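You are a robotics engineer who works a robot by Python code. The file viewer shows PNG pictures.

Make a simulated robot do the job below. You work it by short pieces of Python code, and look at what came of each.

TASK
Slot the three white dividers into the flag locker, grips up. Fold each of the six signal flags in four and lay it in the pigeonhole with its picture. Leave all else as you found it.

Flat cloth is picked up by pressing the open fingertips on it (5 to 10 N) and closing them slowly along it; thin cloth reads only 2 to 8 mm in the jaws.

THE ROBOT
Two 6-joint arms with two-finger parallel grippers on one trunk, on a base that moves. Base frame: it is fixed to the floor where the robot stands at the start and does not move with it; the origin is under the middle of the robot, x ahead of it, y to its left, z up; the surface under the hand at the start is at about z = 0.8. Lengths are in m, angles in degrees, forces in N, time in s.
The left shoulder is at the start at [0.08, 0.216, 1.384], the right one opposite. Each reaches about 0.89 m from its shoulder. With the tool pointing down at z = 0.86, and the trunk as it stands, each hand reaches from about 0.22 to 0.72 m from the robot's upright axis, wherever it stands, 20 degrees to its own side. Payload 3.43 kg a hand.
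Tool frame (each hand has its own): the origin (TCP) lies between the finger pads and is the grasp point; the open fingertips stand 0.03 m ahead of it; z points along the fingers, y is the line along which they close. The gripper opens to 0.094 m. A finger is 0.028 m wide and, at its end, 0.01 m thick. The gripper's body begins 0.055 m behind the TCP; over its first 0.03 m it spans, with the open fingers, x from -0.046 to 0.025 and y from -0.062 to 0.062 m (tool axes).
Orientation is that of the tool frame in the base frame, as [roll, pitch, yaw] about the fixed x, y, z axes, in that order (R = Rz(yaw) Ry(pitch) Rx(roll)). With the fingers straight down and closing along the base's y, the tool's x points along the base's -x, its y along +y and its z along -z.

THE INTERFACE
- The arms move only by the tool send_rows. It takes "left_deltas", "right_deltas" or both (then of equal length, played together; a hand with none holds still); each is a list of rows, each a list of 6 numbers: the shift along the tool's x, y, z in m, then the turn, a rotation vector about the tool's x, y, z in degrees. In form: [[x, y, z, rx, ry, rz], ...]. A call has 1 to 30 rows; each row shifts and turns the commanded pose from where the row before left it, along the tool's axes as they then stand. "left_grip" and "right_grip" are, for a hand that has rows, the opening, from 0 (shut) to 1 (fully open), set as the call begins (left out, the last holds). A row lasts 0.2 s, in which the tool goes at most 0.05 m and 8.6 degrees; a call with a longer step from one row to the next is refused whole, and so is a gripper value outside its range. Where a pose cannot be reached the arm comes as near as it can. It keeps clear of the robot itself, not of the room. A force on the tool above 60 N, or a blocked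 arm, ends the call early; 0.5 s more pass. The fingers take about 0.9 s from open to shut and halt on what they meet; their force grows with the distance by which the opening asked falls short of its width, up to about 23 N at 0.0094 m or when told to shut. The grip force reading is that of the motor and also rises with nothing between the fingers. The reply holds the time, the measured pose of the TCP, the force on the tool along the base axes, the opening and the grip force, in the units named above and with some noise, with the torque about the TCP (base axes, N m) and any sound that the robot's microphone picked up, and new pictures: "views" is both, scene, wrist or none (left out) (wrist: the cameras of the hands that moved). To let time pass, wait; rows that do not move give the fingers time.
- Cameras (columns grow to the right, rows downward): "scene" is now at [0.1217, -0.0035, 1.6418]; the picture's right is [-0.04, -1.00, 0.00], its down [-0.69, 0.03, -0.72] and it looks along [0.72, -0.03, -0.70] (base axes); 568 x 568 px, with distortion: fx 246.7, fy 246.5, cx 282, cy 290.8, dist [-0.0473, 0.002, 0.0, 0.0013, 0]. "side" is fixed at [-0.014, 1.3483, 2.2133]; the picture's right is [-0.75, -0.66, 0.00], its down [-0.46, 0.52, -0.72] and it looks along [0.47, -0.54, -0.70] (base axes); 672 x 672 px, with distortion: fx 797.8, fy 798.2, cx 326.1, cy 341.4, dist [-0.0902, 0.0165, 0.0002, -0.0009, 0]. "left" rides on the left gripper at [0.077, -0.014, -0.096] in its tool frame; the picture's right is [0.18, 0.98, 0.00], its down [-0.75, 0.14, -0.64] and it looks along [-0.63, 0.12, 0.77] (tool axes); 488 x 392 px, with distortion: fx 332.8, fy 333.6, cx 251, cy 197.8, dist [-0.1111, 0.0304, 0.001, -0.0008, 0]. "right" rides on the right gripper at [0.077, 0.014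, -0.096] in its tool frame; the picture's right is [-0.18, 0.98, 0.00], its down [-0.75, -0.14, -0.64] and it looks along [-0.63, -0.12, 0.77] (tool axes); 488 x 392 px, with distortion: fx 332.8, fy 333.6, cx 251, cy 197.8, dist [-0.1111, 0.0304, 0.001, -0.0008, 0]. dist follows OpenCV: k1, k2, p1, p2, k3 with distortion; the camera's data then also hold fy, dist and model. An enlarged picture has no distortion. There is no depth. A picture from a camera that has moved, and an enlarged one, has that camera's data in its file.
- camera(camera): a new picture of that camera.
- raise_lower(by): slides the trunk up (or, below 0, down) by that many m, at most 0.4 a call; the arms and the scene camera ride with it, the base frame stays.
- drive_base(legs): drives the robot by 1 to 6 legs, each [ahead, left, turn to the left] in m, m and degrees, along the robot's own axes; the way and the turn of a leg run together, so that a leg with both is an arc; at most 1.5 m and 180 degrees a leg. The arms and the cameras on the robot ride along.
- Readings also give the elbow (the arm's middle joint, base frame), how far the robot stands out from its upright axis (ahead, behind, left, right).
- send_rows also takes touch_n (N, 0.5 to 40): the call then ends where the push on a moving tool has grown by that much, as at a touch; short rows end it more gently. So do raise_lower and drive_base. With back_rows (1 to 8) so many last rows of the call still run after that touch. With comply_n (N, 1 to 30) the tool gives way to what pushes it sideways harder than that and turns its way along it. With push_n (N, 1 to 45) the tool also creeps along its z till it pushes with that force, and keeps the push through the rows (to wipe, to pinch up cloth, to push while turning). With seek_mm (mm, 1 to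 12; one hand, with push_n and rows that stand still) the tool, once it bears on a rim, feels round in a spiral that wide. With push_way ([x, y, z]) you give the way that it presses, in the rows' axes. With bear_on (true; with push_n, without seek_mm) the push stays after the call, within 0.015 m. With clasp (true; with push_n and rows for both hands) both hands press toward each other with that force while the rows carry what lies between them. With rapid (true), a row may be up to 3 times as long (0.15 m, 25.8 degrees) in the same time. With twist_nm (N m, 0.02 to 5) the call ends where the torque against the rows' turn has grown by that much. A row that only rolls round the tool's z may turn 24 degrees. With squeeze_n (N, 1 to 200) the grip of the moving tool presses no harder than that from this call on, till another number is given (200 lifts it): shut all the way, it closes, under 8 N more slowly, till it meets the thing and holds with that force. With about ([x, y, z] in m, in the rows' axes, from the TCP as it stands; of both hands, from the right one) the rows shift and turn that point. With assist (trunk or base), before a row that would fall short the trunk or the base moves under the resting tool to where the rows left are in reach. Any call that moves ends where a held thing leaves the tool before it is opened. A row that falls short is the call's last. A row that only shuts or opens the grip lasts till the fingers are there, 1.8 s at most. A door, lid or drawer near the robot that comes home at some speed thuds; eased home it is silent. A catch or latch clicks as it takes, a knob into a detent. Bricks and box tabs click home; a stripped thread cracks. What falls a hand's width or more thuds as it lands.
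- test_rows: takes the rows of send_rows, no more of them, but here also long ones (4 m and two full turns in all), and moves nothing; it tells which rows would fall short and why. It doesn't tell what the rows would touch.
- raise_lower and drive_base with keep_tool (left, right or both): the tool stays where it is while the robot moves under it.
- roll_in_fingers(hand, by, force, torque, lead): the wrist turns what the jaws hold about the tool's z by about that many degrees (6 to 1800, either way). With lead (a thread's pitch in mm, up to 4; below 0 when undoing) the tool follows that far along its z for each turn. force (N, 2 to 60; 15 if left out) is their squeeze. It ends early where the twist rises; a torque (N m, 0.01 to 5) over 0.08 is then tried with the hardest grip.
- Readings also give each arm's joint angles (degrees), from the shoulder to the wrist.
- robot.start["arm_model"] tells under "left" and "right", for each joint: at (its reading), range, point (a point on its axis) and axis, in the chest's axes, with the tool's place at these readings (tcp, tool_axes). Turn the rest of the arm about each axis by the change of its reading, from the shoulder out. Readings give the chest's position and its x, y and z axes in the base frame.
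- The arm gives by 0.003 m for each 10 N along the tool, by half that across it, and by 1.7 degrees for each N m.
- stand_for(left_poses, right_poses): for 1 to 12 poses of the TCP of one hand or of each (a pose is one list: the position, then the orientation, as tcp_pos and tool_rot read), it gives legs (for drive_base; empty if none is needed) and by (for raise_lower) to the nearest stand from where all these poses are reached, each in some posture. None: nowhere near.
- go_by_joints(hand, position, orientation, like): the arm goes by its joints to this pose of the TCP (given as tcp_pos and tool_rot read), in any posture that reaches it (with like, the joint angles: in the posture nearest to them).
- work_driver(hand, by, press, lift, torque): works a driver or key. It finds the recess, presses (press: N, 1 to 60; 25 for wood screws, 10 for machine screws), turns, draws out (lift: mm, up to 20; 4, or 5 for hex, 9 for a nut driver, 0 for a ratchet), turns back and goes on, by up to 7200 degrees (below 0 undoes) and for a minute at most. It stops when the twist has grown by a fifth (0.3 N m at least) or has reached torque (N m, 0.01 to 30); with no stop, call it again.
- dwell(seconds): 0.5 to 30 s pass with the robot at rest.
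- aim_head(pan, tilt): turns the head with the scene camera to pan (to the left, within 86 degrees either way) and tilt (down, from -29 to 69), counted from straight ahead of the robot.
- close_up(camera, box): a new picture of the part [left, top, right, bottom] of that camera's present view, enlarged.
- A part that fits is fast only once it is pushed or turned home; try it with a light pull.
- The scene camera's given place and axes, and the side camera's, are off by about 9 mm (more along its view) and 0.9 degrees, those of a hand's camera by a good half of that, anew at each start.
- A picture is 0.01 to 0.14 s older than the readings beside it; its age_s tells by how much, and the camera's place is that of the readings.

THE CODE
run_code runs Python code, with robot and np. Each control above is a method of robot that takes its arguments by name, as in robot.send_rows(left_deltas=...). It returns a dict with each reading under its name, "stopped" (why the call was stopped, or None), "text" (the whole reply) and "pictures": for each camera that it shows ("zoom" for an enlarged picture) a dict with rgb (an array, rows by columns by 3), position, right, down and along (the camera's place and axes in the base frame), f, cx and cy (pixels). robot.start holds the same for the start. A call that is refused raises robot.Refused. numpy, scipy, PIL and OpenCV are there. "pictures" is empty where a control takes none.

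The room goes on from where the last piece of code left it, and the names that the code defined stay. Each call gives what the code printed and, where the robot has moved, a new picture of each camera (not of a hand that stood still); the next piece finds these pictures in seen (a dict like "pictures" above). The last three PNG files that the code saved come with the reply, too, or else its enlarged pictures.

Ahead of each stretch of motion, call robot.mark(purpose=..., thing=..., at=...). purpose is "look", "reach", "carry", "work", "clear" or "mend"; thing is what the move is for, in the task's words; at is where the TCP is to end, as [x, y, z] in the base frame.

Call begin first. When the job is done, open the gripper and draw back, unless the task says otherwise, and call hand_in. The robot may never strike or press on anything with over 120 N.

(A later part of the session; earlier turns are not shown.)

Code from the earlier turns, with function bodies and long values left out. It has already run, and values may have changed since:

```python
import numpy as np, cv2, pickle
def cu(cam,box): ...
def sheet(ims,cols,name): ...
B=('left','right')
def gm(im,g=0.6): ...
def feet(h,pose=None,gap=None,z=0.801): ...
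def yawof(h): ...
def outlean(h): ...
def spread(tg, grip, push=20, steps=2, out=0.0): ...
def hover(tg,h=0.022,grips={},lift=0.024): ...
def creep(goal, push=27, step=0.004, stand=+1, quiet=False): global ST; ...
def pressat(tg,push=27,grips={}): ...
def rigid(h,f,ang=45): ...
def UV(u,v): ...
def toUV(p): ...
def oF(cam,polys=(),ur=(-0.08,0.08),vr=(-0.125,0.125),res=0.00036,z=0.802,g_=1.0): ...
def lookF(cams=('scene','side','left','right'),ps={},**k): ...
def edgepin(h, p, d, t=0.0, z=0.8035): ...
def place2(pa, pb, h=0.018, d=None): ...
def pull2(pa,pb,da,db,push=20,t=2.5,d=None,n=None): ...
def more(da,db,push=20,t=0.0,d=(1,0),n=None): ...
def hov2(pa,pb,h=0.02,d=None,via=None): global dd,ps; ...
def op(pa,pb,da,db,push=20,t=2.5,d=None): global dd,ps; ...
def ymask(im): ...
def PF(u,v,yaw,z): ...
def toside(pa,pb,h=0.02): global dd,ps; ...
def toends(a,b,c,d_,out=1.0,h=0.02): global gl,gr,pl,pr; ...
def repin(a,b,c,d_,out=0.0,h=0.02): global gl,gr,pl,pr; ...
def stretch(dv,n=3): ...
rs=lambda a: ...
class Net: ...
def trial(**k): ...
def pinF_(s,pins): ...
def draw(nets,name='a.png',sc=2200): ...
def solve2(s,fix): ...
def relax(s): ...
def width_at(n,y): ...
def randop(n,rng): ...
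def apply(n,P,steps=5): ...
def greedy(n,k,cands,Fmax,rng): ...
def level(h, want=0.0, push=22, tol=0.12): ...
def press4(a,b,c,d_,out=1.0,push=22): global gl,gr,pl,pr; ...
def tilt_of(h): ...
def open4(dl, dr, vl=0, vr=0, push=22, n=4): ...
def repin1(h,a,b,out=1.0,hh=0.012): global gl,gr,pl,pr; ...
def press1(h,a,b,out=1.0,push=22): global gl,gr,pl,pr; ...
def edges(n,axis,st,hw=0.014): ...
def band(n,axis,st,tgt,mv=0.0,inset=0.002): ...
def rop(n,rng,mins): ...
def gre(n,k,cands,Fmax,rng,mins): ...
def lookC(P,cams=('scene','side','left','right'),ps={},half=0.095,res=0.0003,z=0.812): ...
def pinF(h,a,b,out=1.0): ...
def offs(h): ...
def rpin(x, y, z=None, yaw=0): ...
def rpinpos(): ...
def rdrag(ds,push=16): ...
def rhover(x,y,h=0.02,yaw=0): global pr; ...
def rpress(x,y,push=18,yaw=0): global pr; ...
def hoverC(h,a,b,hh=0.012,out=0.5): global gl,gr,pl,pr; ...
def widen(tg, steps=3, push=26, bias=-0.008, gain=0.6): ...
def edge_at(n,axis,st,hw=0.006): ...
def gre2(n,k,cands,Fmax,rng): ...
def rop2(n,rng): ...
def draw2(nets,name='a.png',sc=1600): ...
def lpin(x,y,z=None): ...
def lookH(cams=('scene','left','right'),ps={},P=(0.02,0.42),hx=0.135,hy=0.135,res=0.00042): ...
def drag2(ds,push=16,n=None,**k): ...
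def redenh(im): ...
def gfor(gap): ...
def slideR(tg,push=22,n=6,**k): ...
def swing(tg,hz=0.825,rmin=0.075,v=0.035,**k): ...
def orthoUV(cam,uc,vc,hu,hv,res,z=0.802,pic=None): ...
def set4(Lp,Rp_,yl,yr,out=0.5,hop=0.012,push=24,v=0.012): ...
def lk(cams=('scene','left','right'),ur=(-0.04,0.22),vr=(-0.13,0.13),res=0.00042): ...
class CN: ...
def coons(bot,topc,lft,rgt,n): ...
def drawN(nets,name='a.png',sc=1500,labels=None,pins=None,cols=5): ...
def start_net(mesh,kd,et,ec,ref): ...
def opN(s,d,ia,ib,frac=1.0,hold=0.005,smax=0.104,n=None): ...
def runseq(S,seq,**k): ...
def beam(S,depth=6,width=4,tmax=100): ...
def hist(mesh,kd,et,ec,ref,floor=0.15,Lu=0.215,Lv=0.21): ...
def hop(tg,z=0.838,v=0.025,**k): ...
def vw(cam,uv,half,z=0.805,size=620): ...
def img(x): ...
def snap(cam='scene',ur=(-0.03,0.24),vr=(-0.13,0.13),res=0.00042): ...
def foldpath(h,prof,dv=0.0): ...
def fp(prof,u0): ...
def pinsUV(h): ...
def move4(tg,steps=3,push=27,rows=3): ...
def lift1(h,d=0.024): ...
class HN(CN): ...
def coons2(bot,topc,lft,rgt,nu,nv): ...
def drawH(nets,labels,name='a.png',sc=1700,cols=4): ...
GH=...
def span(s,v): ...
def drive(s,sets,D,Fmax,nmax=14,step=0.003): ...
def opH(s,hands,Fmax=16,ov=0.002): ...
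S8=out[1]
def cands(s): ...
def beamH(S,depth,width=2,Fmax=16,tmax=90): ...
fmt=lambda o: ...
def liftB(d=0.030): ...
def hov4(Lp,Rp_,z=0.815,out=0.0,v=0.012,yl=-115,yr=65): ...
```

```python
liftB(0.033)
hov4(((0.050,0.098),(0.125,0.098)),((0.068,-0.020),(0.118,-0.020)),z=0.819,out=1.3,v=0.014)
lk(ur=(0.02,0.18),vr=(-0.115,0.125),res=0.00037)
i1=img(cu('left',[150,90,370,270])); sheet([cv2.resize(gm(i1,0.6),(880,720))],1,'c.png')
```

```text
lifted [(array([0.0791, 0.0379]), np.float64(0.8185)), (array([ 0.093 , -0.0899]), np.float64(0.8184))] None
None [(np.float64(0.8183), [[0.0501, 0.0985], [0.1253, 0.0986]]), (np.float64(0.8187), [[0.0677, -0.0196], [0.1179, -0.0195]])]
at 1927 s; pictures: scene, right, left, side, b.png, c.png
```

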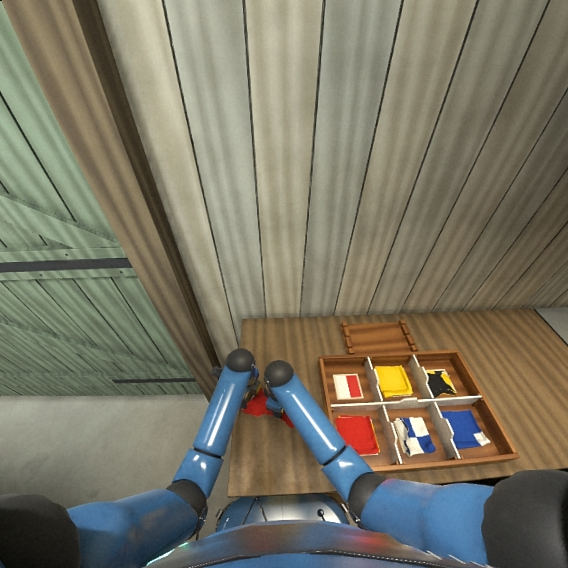

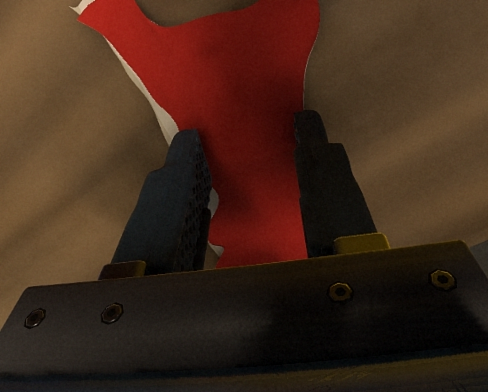

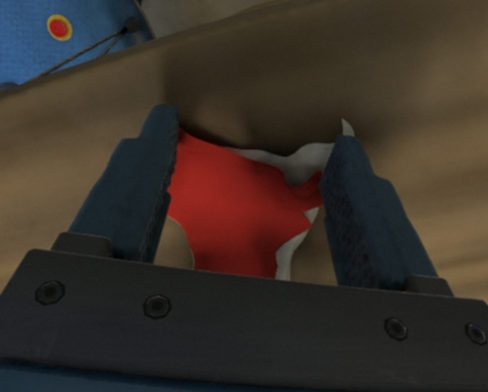

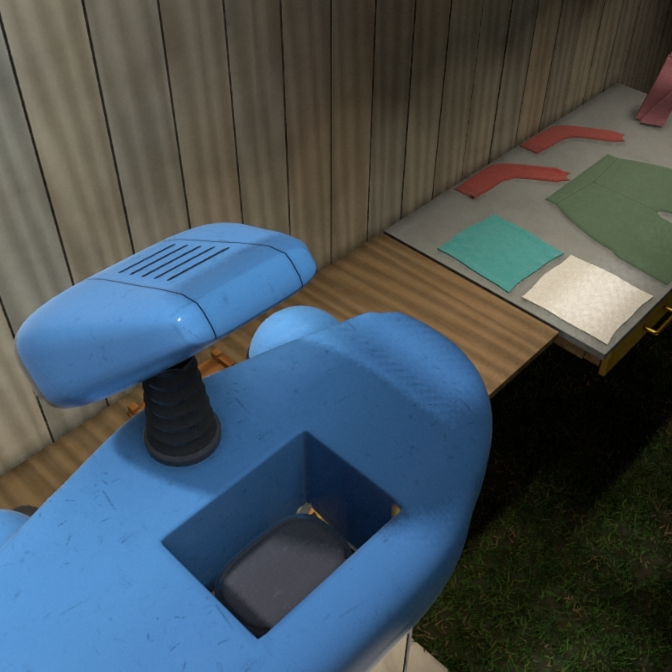

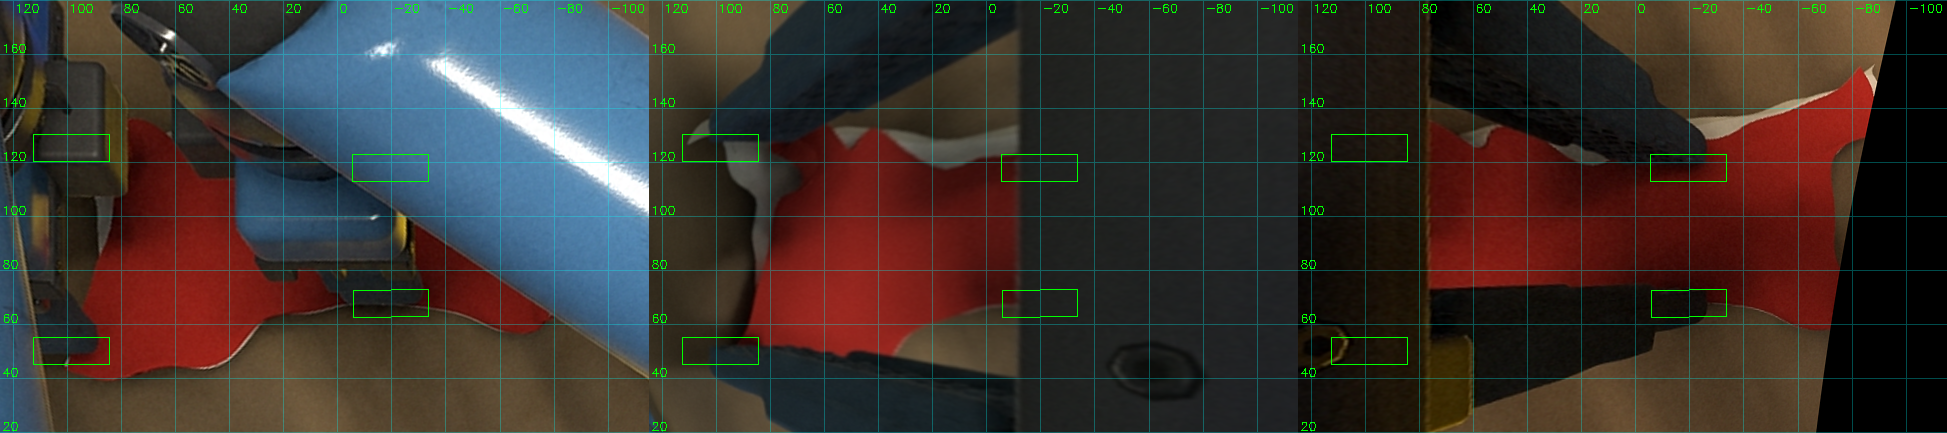

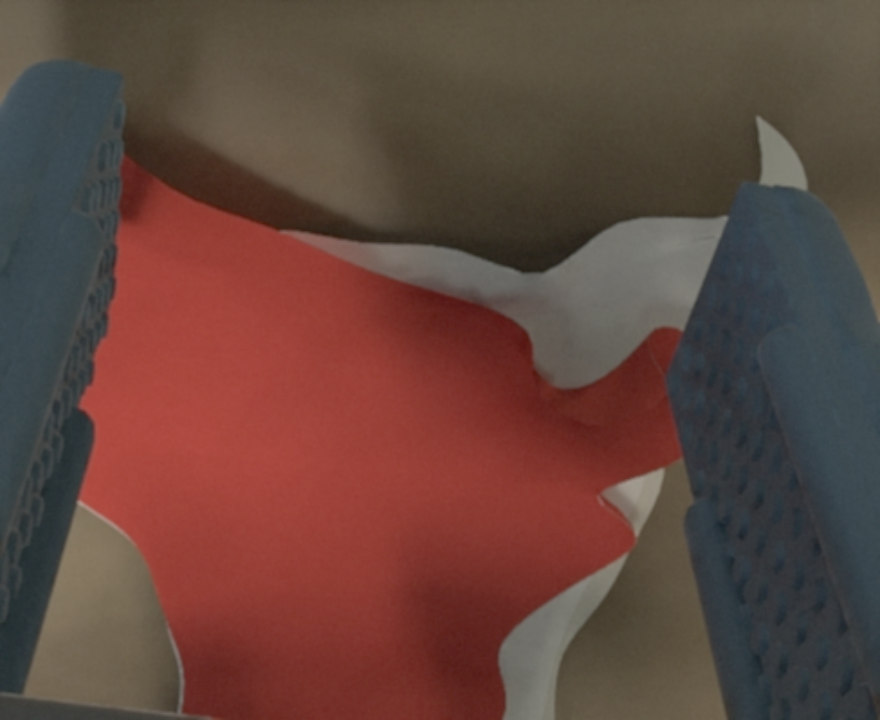

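```python
set4(((0.0505,0.0905),(0.1265,0.0835)),((0.0725,-0.019),(0.1175,-0.022)),-115,65,out=1.0,push=30,hop=0.013,v=0.007)
widen({'left':(0,0,0.001),'right':(0,0,-0.001)},steps=1,push=31,bias=0.0)
widen({'left':(0.0,0.004,0.004),'right':(0.022,0.0,-0.002)},steps=3,push=32,bias=-0.002)
print([pinsUV(h) for h in B])
lk(ur=(0.02,0.18),vr=(-0.115,0.125),res=0.00037)
```

```text
left gap 0.0663 yaw -120.3
right gap 0.0351 yaw 61.2
None [('left', [-0.9, 1.4, -2.0]), ('right', [1.0, 0.9, 0.7])]
left F [-0.3  4.3 29.2] load share to the far/left finger -0.16 tilt 0.00 tip [0.0555 0.5006 0.8011] gap 0.065
right F [ 1.1 -3.7 30.9] load share to the far/left finger -0.52 tilt 0.10 tip [0.0164 0.4012 0.8011] gap 0.0348
left F [-1.7  2.5 30.3] off -0.008 tilt 0.00 [0.0555 0.5007 0.8011] 0.065
right F [ 2.3 -3.4 31.7] off -0.014 tilt 0.10 [0.0163 0.4012 0.8011] 0.0348
left F [-2.8  0.9 33.4] off -0.014 tilt 0.00 [0.0564 0.5002 0.801 ] 0.0672
right F [ 6.8 -2.7 33.2] off -0.011 tilt 0.00 [0.0149 0.4021 0.8011] 0.0414
left F [-6.3 -1.6 32.2] off 0.005 tilt 0.00 [0.0567 0.5003 0.801 ] 0.067
right F [ 7.1 -2.4 31.4] off -0.011 tilt -0.00 [0.0117 0.4037 0.8011] 0.0484
left F [-7.5 -4.1 29.4] off 0.017 tilt -0.10 [0.0578 0.5009 0.801 ] 0.069
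right F [ 2.1  2.9 31.5] off 0.029 tilt 0.80 [0.0074 0.4058 0.8006] 0.0576
[(array([0.052 , 0.0914]), array([0.1306, 0.0839])), (array([ 0.0521, -0.0175]), array([ 0.1195, -0.0221]))]
at 1935 s; pictures: scene, right, left, side, b.png
```

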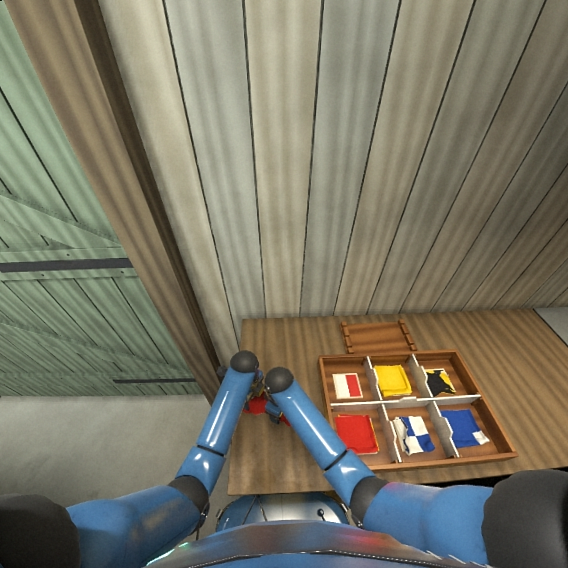

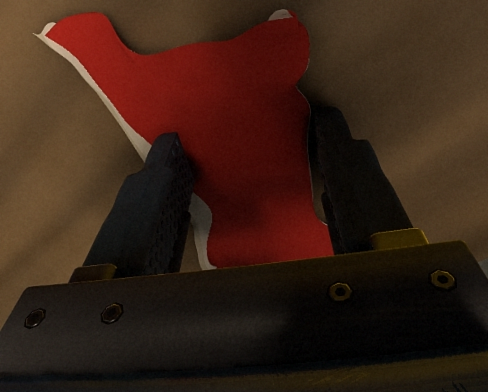

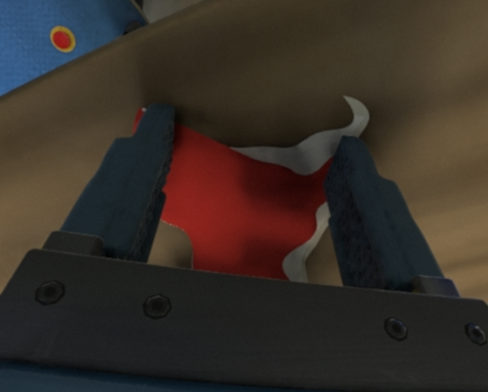

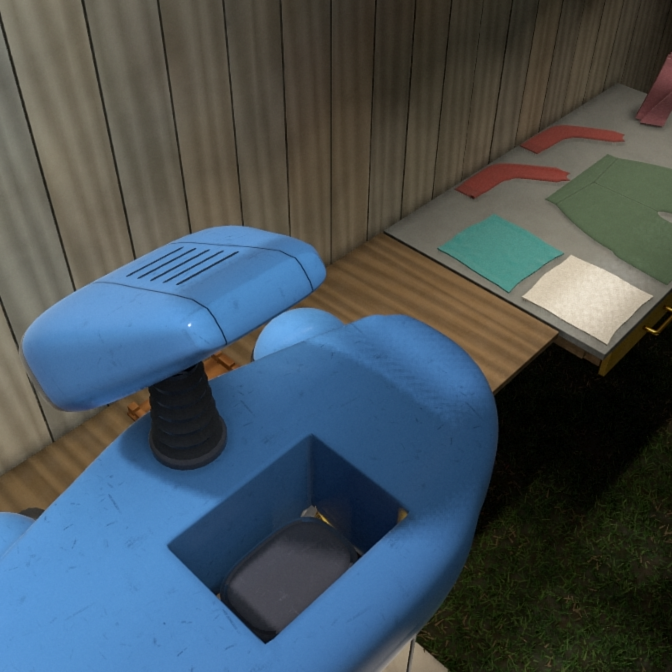

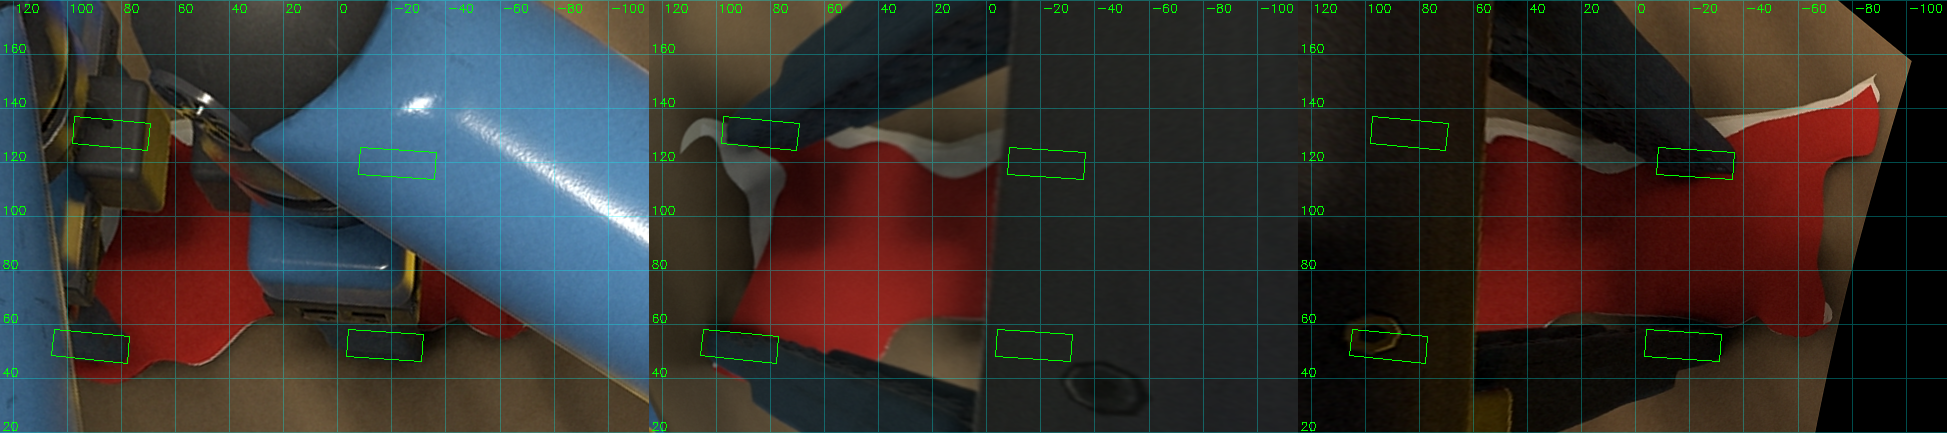

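```python
t=S8.copy(); G=t.G(); print(np.round(G[0]*1e3).T, np.round(G[-1]*1e3).T)
def trace(s,cs,D,n=8,hl=0.0145):
    s=s.copy(); sets=[s.pin(c,hl=hl) for c in cs]; print('nodes',[len(x) for x in sets])
    for i in range(n):
        F=s.pull([(p,np.array(d)/n) for p,d in zip(sets,D)],n=1); print('  ',i+1,np.round(F,1))
    s.relax(); print('area',round(s.area())); return s
a_,b_=span(t,-0.005)
print('waist, full pad'); w1=trace(t,[(a_+0.005,-0.005),(b_-0.004,-0.005)],[(-0.04,0),(0,0)])
print('waist, narrow'); w2=trace(t,[(a_+0.001,G[0,6,1]),(b_-0.001,G[-1,6,1])],[(-0.04,0),(0,0)],hl=0.006)
s=HN(GH,'both',0.08,0.02,0.5,'L0',Lv=0.215)
s.op([(0.0525,0.0755),(0.1285,0.080),(0.055,-0.058),(0.130,-0.065)],[(0.044,0.116),(0.142,0.114),(0.045,-0.101),(0.143,-0.0996)],n=12); s.relax(); s.P+=np.array([0.105,0.005])-s.G()[3,6]
print('op7 left'); w3=trace(s,[(0.069,0.06),(0.134,0.06)],[(-0.025,0),(0.004,0)],n=5)
drawH([t,w1,w2],['now','full','narrow'])
```

```text
[[-45. -46. -43. -44. -33. -29. -27. -29. -35. -46. -51. -44. -48.]
 [-94. -85. -68. -50. -35. -18.  -0.  17.  34.  48.  65.  81.  98.]] [[ 41.  49.  45.  47.  38.  32.  30.  30.  34.  43.  43.  42.  43.]
 [-94. -83. -66. -48. -33. -16.   2.  17.  34.  50.  68.  86. 103.]]
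waist, full pad
nodes [3, 4]
   1 [2.1 2. ]
   2 [3.4 3.2]
   3 [3.9 3.8]
   4 [4.1 4. ]
   5 [4.3 4.2]
   6 [4.6 4.5]
   7 [5.4 5.3]
   8 [12.2 12.1]
area 125
waist, narrow
nodes [1, 1]
   1 [0.9 0.8]
   2 [1.6 1.5]
   3 [1.7 1.6]
   4 [1.9 1.8]
   5 [2.2 2. ]
   6 [2.6 2.5]
   7 [3.3 3.2]
   8 [3.8 3.7]
area 131
op7 left
nodes [2, 3]
   1 [2.2 2.1]
   2 [3.2 3.2]
   3 [3.6 3.6]
   4 [4.1 4. ]
   5 [4.5 4.2]
area 123
at 1935 s; pictures: a.png
```

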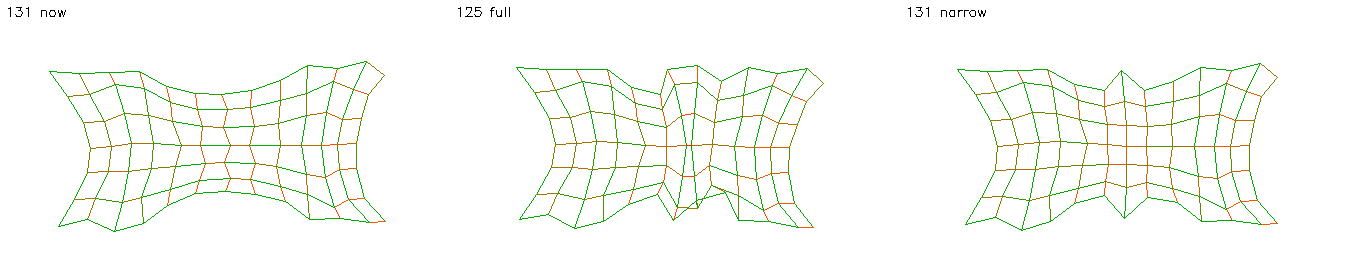

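```python
i1=img(cu('right',[240,70,380,250])); i3=img(vw('scene',(0.06,0.0),0.05,size=800))
sheet([cv2.resize(gm(i1,0.5),(800,800)),cv2.resize(gm(i3,0.7),(800,800))],2,'c.png')
```

```text
at 1935 s; pictures: c.png
```

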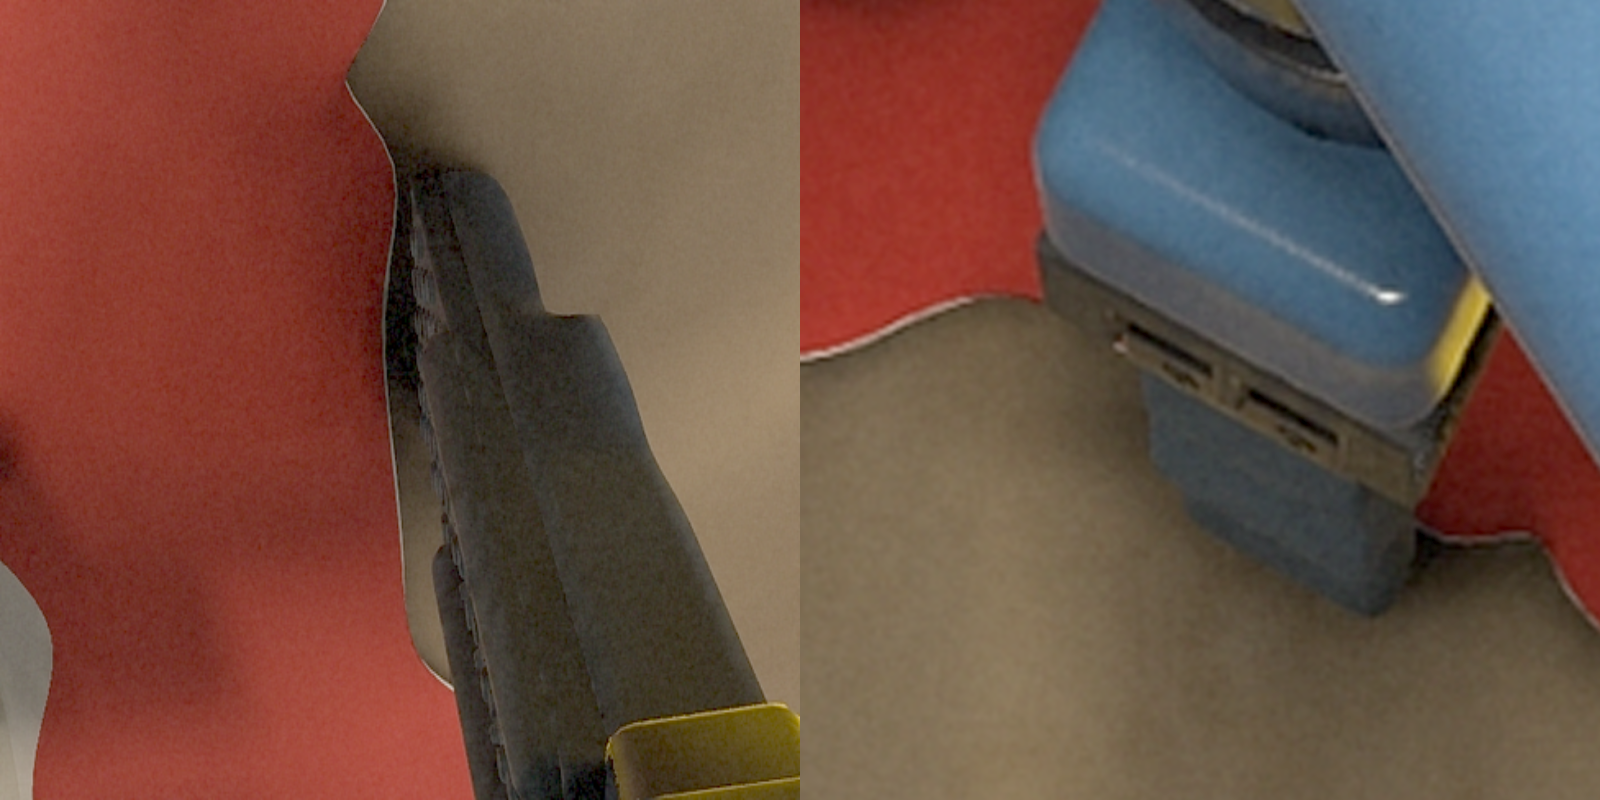

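```python
lift1('right',0.028)
set4(None,((0.071,-0.019),(0.1175,-0.0225)),-115,65,out=0.3,push=40,hop=0.010,v=0.007)
ims=[]
def wz(): return oF('right',polys=feet('right'),ur=(0.03,0.15),vr=(-0.075,0.035),res=0.00024)
ims.append(wz())
for i in range(3):
    widen({'right':(0.005,0.0,0.0)},steps=1,push=40,bias=-0.006)
    ST=robot.dwell(seconds=2.0); ims.append(wz()); print(np.round(pinsUV('right'),4).tolist())
sheet(ims,4,'c.png')
```

```text
right lifted [0.0064 0.4031 0.8143] None
right gap 0.0366 yaw 60.7
None [('right', [0.6, -0.5, 0.0])]
right F [-5.2 -6.1 41.6] load share to the far/left finger -0.32 tilt 0.00 tip [0.0151 0.402  0.801 ] gap 0.0364
right F [ 0.3 -8.2 40.4] off -0.009 tilt 0.10 [0.016  0.4024 0.8011] 0.04
[[0.0701, -0.0175], [0.1199, -0.021]]
right F [ 4.1 -9.1 42.9] off -0.013 tilt 0.10 [0.0153 0.4037 0.8011] 0.043
[[0.0673, -0.0163], [0.1201, -0.0202]]
right F [ 7.7 -8.1 37.6] off -0.021 tilt 0.10 [0.0136 0.406  0.8011] 0.0456
[[0.0636, -0.015], [0.1191, -0.019]]
at 1948 s; pictures: scene, right, side, c.png
```

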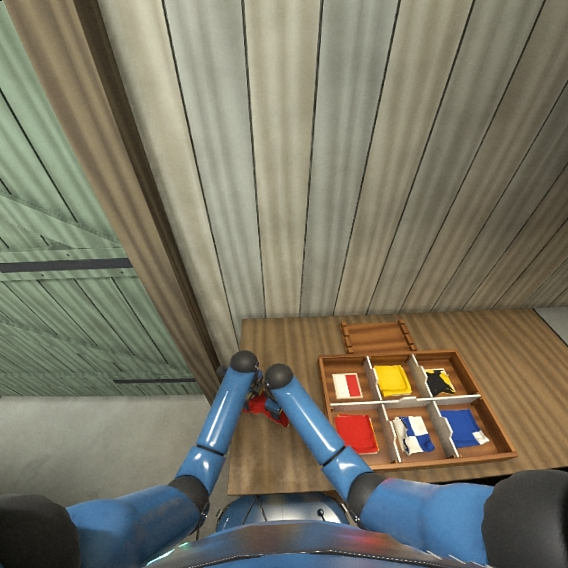

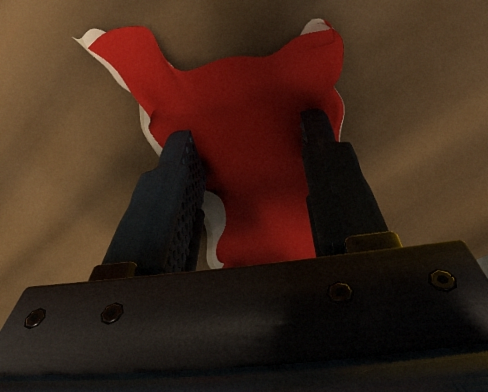

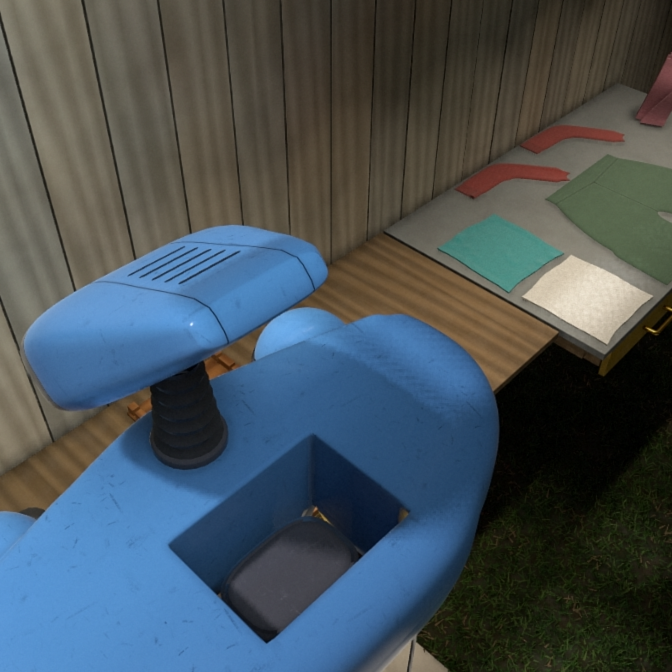

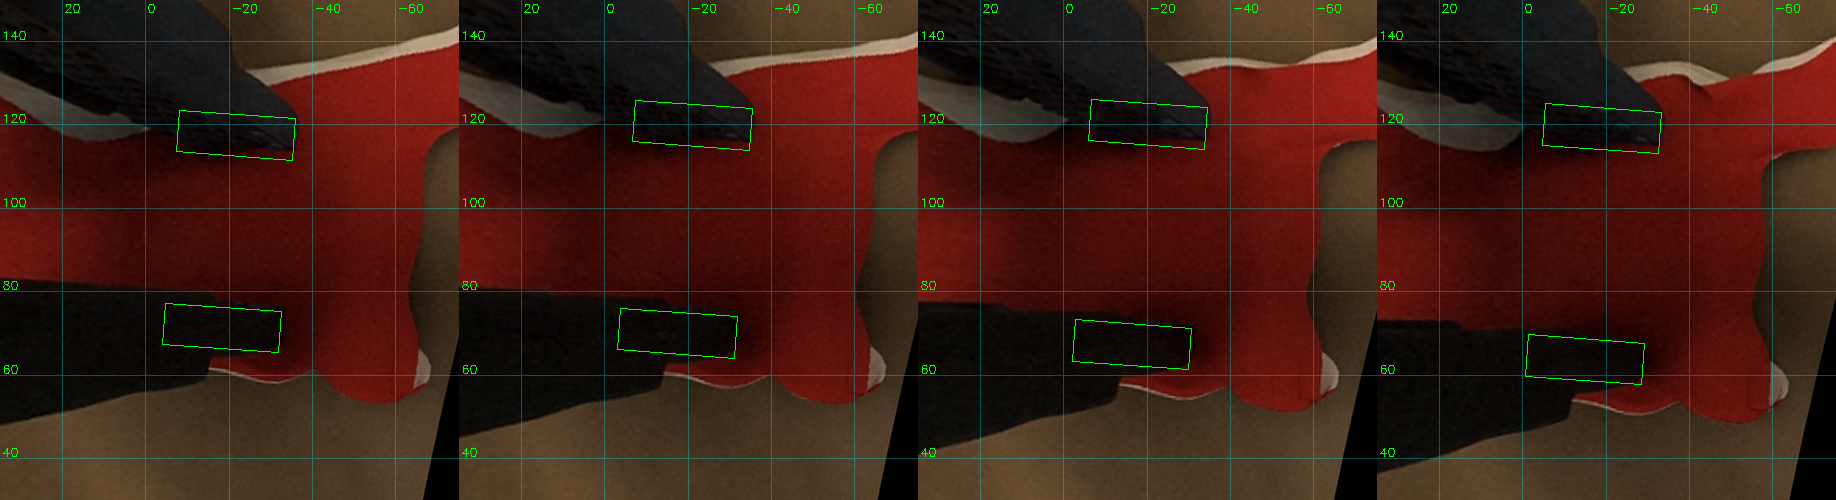

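```python
widen({'left':(0.004,0.008,0.010),'right':(0.014,0.0,-0.016)},steps=3,push=38,bias=-0.003)
print([np.round(pinsUV(h),4).tolist() for h in B])
lk(ur=(0.02,0.18),vr=(-0.115,0.125),res=0.00037)
```

```text
left F [-6.9 -8.7 38.3] off -0.002 tilt -0.00 [0.0599 0.5019 0.801 ] 0.0726
right F [ 8.8  3.4 37.6] off -0.005 tilt -0.00 [0.0107 0.4058 0.8011] 0.0492
left F [-5.9 -9.6 36.7] off -0.007 tilt -0.00 [0.0625 0.5052 0.801 ] 0.077
right F [ 8.3  8.1 36.6] off -0.000 tilt -0.10 [0.0066 0.4036 0.8011] 0.0534
left F [ -6.9 -10.4  39.5] off -0.005 tilt 0.00 [0.064  0.5073 0.8009] 0.08
right F [10.9 10.  36.2] off -0.007 tilt -0.10 [0.0031 0.4013 0.8012] 0.0568
[[[0.0494, 0.1001], [0.139, 0.0921]], [[0.0505, -0.0232], [0.1171, -0.0281]]]
at 1952 s; pictures: scene, right, left, side, b.png
```

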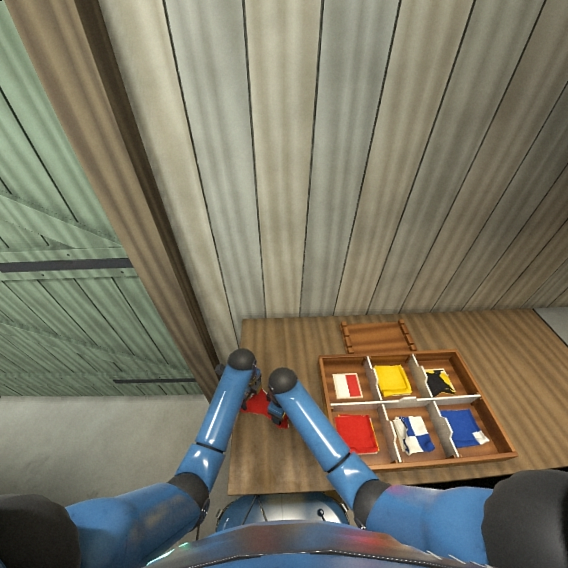

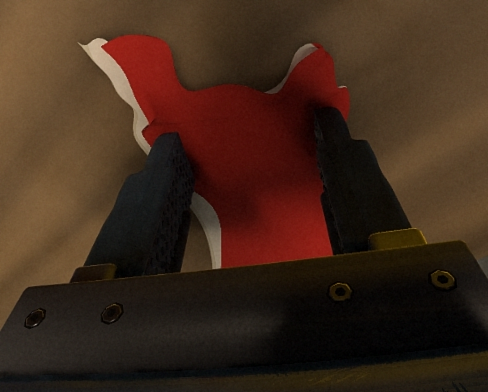

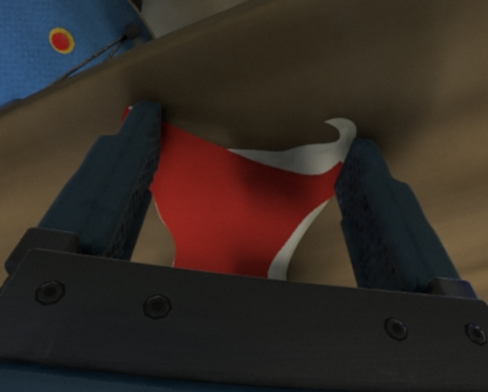

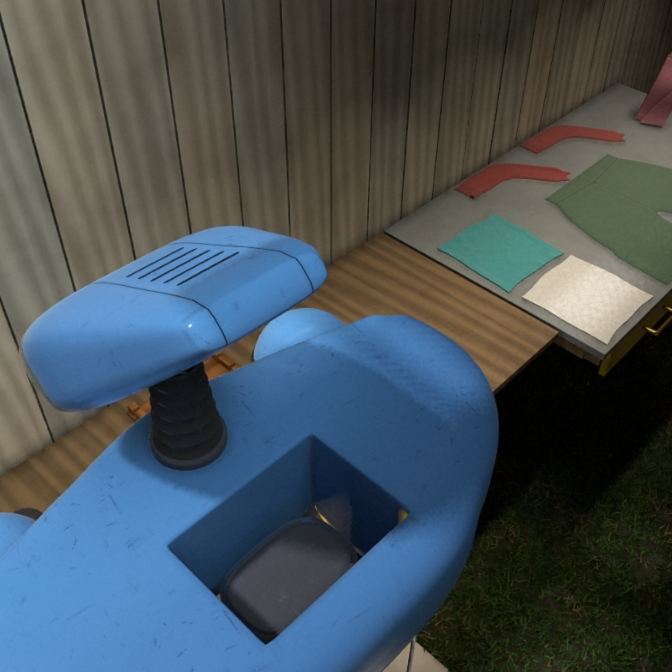

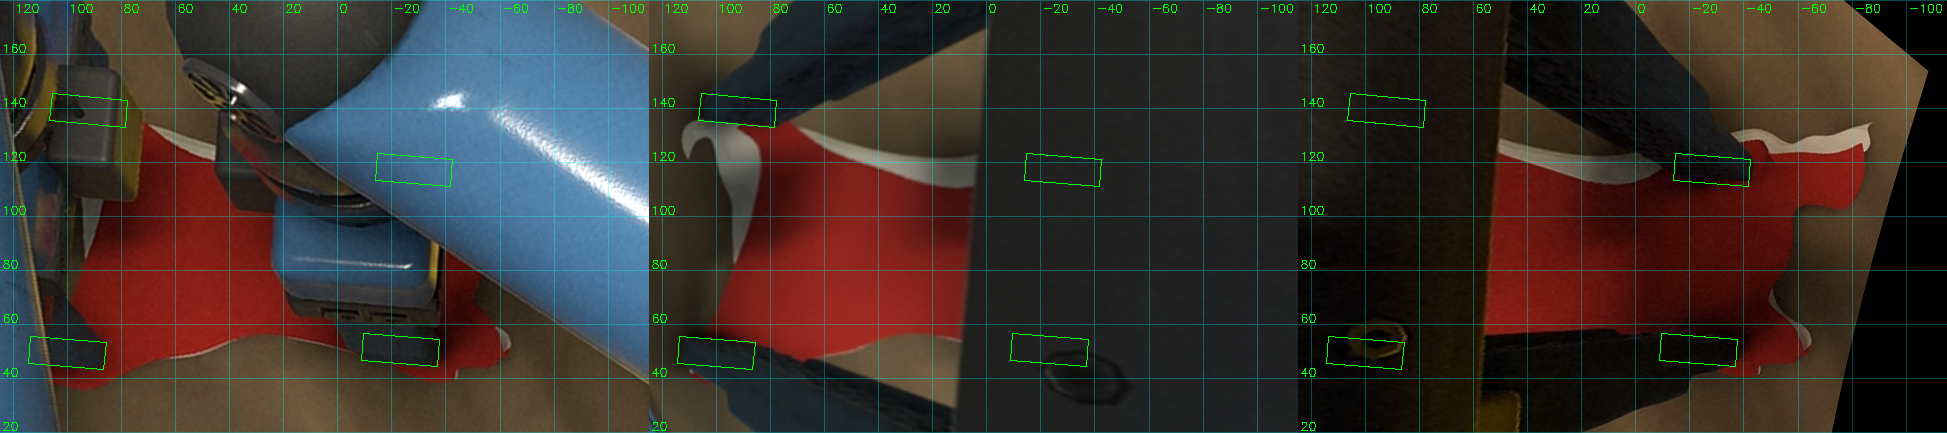

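```python
widen({'left':(0,0,0.010),'right':(0,0,-0.012)},steps=2,push=40,bias=0.0)
print([np.round(pinsUV(h),4).tolist() for h in B])
lk(ur=(0.02,0.18),vr=(-0.115,0.125),res=0.00037)
```

```text
left F [ -5.3 -15.3  40. ] off -0.013 tilt -0.00 [0.0656 0.5106 0.8009] 0.08
right F [ 8.7 14.5 41.1] off -0.000 tilt -0.10 [0.0001 0.3974 0.8012] 0.0576
left F [ -8.6 -18.4  39.7] off -0.001 tilt -0.10 [0.0679 0.514  0.8009] 0.0802
right F [10.8 19.5 37.3] off -0.002 tilt -0.10 [-0.0019  0.393   0.8013] 0.0576
[[[0.05, 0.108], [0.1398, 0.0997]], [[0.0491, -0.0331], [0.1165, -0.0374]]]
at 1955 s; pictures: scene, right, left, side, b.png
```

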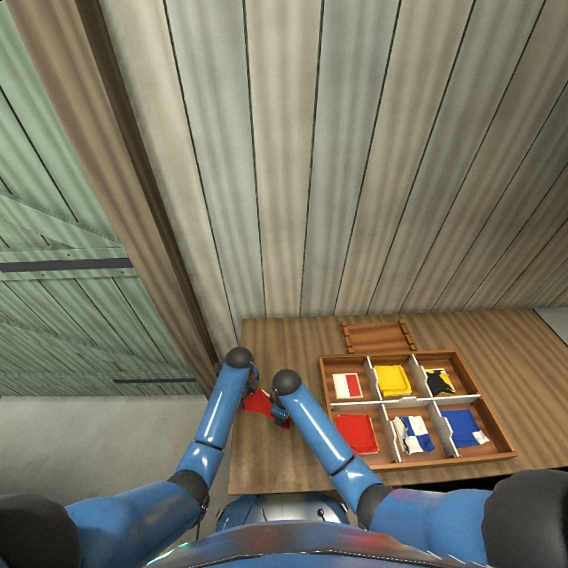

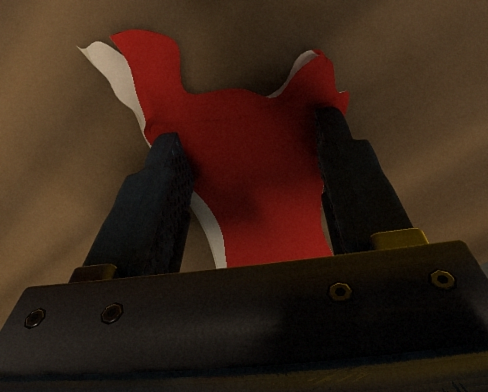

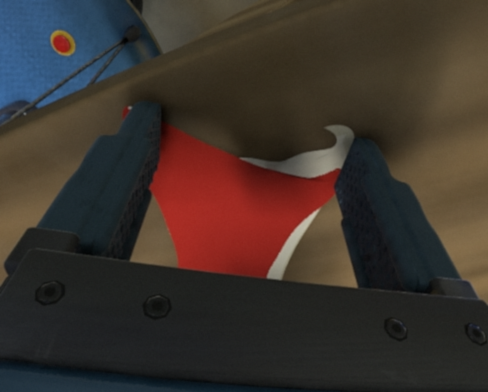

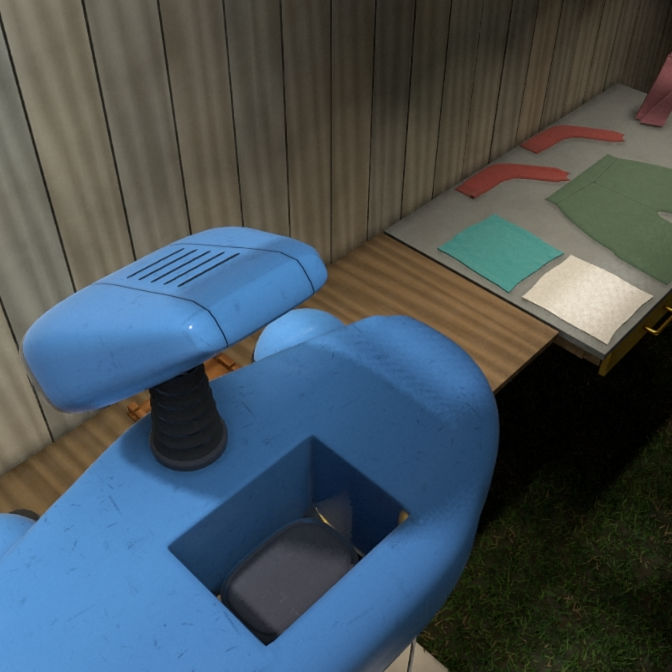

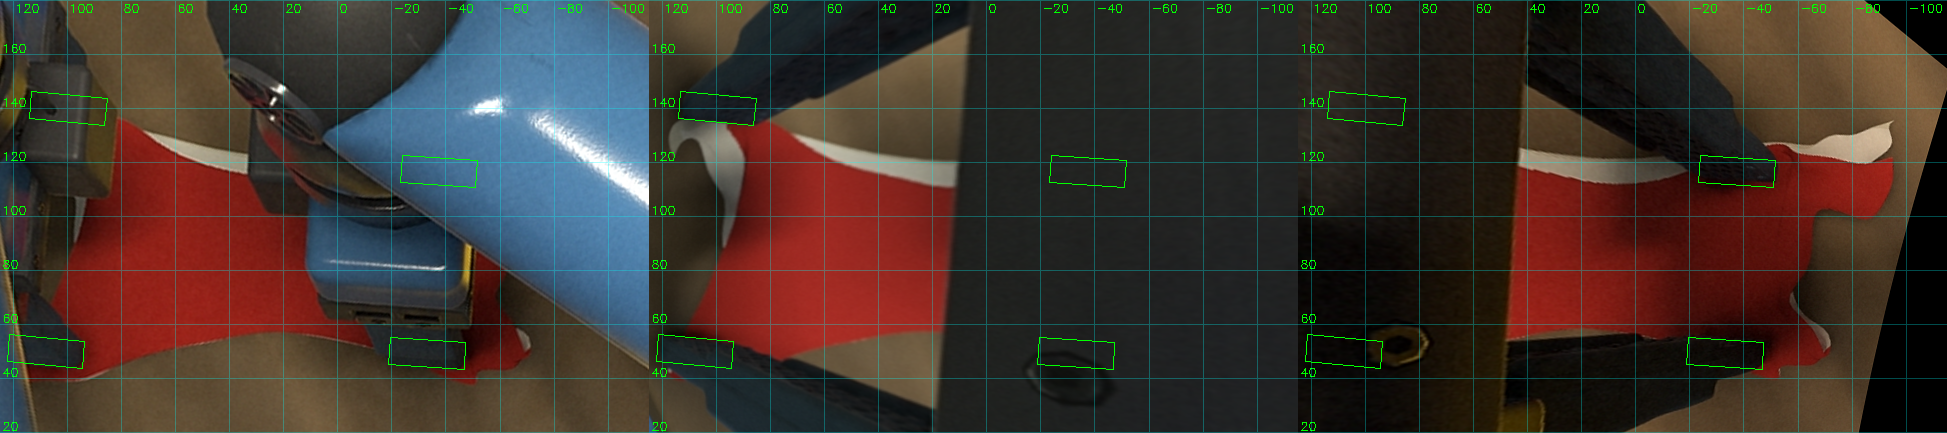

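```python
def replay(kd,et,ec,ref,Lu=0.11,Lv=0.215,nu=7,nv=13,show=False):
    GH=coons2([(51,-56),(52,-38),(56,-18),(59,3),(60,25),(58,48),(49,71)],[(137,-68),(131,-42),(129,-18),(132,5),(132,28),(133,52),(135,78)],[(49,71),(92,73),(135,78)],[(51,-56),(92,-64),(137,-68)],nu,nv)
    s=HN(GH,'both',et,ec,kd,ref,Lu=Lu,Lv=Lv); o=[]; mu,mv=nu//2,nv//2
    def dims(s):
        G=s.G(); vs=np.linspace(G[mu,0,1]+0.02,G[mu,-1,1]-0.02,15); w=min(np.diff(span(s,v))[0] for v in vs)
        return round(w*1e3),round((G[mu,-1,1]-G[mu,0,1])*1e3)
    def place(s,vl,vr,v,uc):
        G=s.G(); s.P[:,1]+=(vl+vr)/2-(G[mu,-1,1]+G[mu,0,1])/2; s.P[:,0]+=uc-np.mean(span(s,v))
    Fs=[]
    Fs.append(s.op([(0.0525,0.0755),(0.1285,0.080),(0.055,-0.058),(0.130,-0.065)],[(0.044,0.116),(0.142,0.114),(0.045,-0.101),(0.143,-0.0996)],n=10)); o.append(dims(s)); s.relax(); o.append(dims(s))
    place(s,0.091,-0.080,0.005,0.105)
    Fs.append(s.op([(0.069,0.06),(0.134,0.06),(0.0725,-0.047),(0.139,-0.047)],[(0.0425,0.069),(0.140,0.069),(0.047,-0.054),(0.144,-0.054)],n=10)); o.append(dims(s)); s.relax(); o.append(dims(s))
    place(s,0.089,-0.071,0.005,0.098); h=[s.copy()]
    Fs.append(s.pull([(s.pin(c,hl=hl),np.array(d)) for c,hl,d in [((0.063,0.042),0.009,(-0.015,0.004)),((0.119,0.042),0.009,(0.005,0.004)),((0.065,-0.0725),0.0145,(-0.007,-0.010)),((0.129,-0.072),0.0145,(0.003,-0.010))]],n=6)); o.append(dims(s)); s.relax(); o.append(dims(s))
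    place(s,0.082,-0.072,-0.015,0.095); h.append(s.copy())
    Fs.append(s.op([(0.0505,0.0905),(0.1265,0.0835),(0.0745,-0.019),(0.1175,-0.022)],[(0.050,0.108),(0.140,0.0997),(0.049,-0.033),(0.1165,-0.0374)],n=10)); o.append(dims(s)); h.append(s.copy())
    return o,Fs,h
print('obs',[(57,186),(59,170),(60,160),(61,160),(60,156),(59,154),(57,158)])
res=[];lab=[]
for a_ in [(0.5,0.08,0.02,'L0'),(1,0.08,0.04,'L0'),(2,0.08,0.08,'L0'),(1,0.08,0.03,'l0')]:
    o,Fs,h=replay(*a_); print(a_,o,[round(float(f[0]+f[1]),1) for f in Fs]); res+=h; lab+=[str(a_),'after 8','op9']
drawH(res,lab,cols=3)
```

```text
obs [(57, 186), (59, 170), (60, 160), (61, 160), (60, 156), (59, 154), (57, 158)]
(0.5, 0.08, 0.02, 'L0') [(56, 175), (57, 162), (69, 163), (61, 160), (64, 168), (62, 161), (72, 181)] [16.4, 24.6, 12.4, 55.8]
(1, 0.08, 0.04, 'L0') [(53, 177), (55, 164), (62, 165), (58, 161), (64, 168), (61, 162), (72, 179)] [23.0, 34.0, 19.5, 109.1]
(2, 0.08, 0.08, 'L0') [(51, 177), (57, 163), (61, 159), (58, 159), (63, 166), (60, 161), (72, 179)] [35.9, 48.8, 24.3, 143.2]
(1, 0.08, 0.03, 'l0') [(46, 177), (48, 167), (62, 160), (58, 158), (61, 165), (59, 160), (69, 176)] [23.6, 36.2, 17.8, 76.8]
at 1955 s; pictures: a.png
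```

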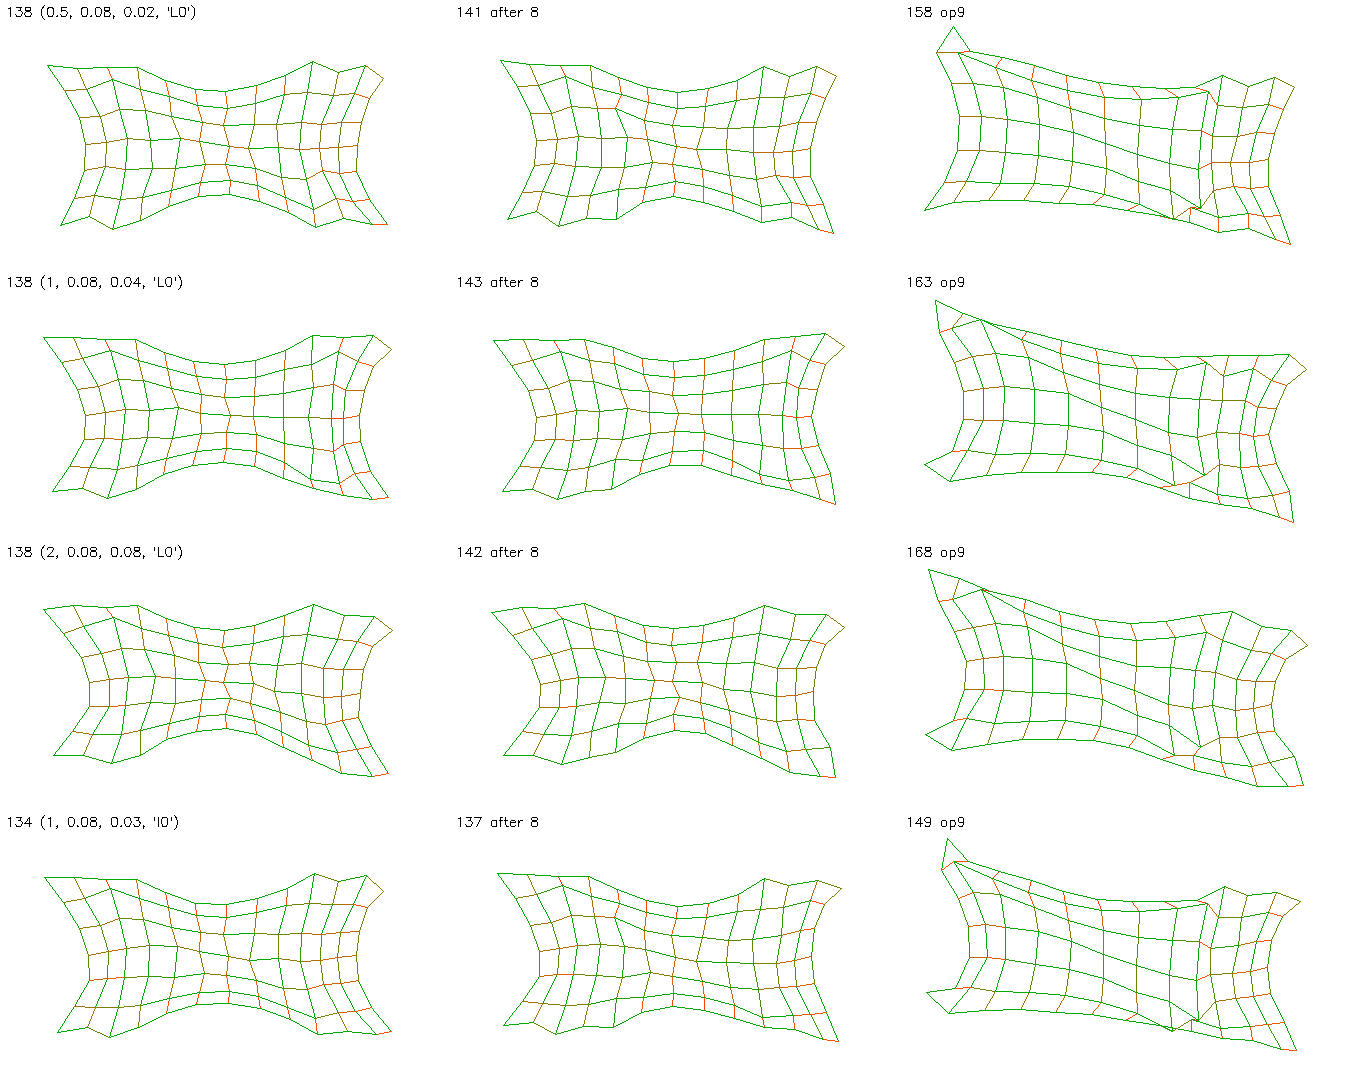

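```python
liftB(0.040)
hov4(((0.060,0.034),(0.108,0.034)),((0.050,-0.088),(0.116,-0.088)),z=0.820,out=1.3,v=0.014)
lk(ur=(0.02,0.18),vr=(-0.115,0.125),res=0.00037)
i1=img(cu('right',[120,80,370,280])); sheet([cv2.resize(gm(i1,0.6),(900,720))],1,'c.png')
```

```text
lifted [(array([0.0937, 0.112 ]), np.float64(0.8206)), (array([ 0.0806, -0.047 ]), np.float64(0.8213))] None
None [(np.float64(0.821), [[0.0596, 0.0339], [0.1076, 0.0336]]), (np.float64(0.8199), [[0.0494, -0.0873], [0.1158, -0.0874]])]
at 1960 s; pictures: scene, right, left, side, b.png, c.png
```

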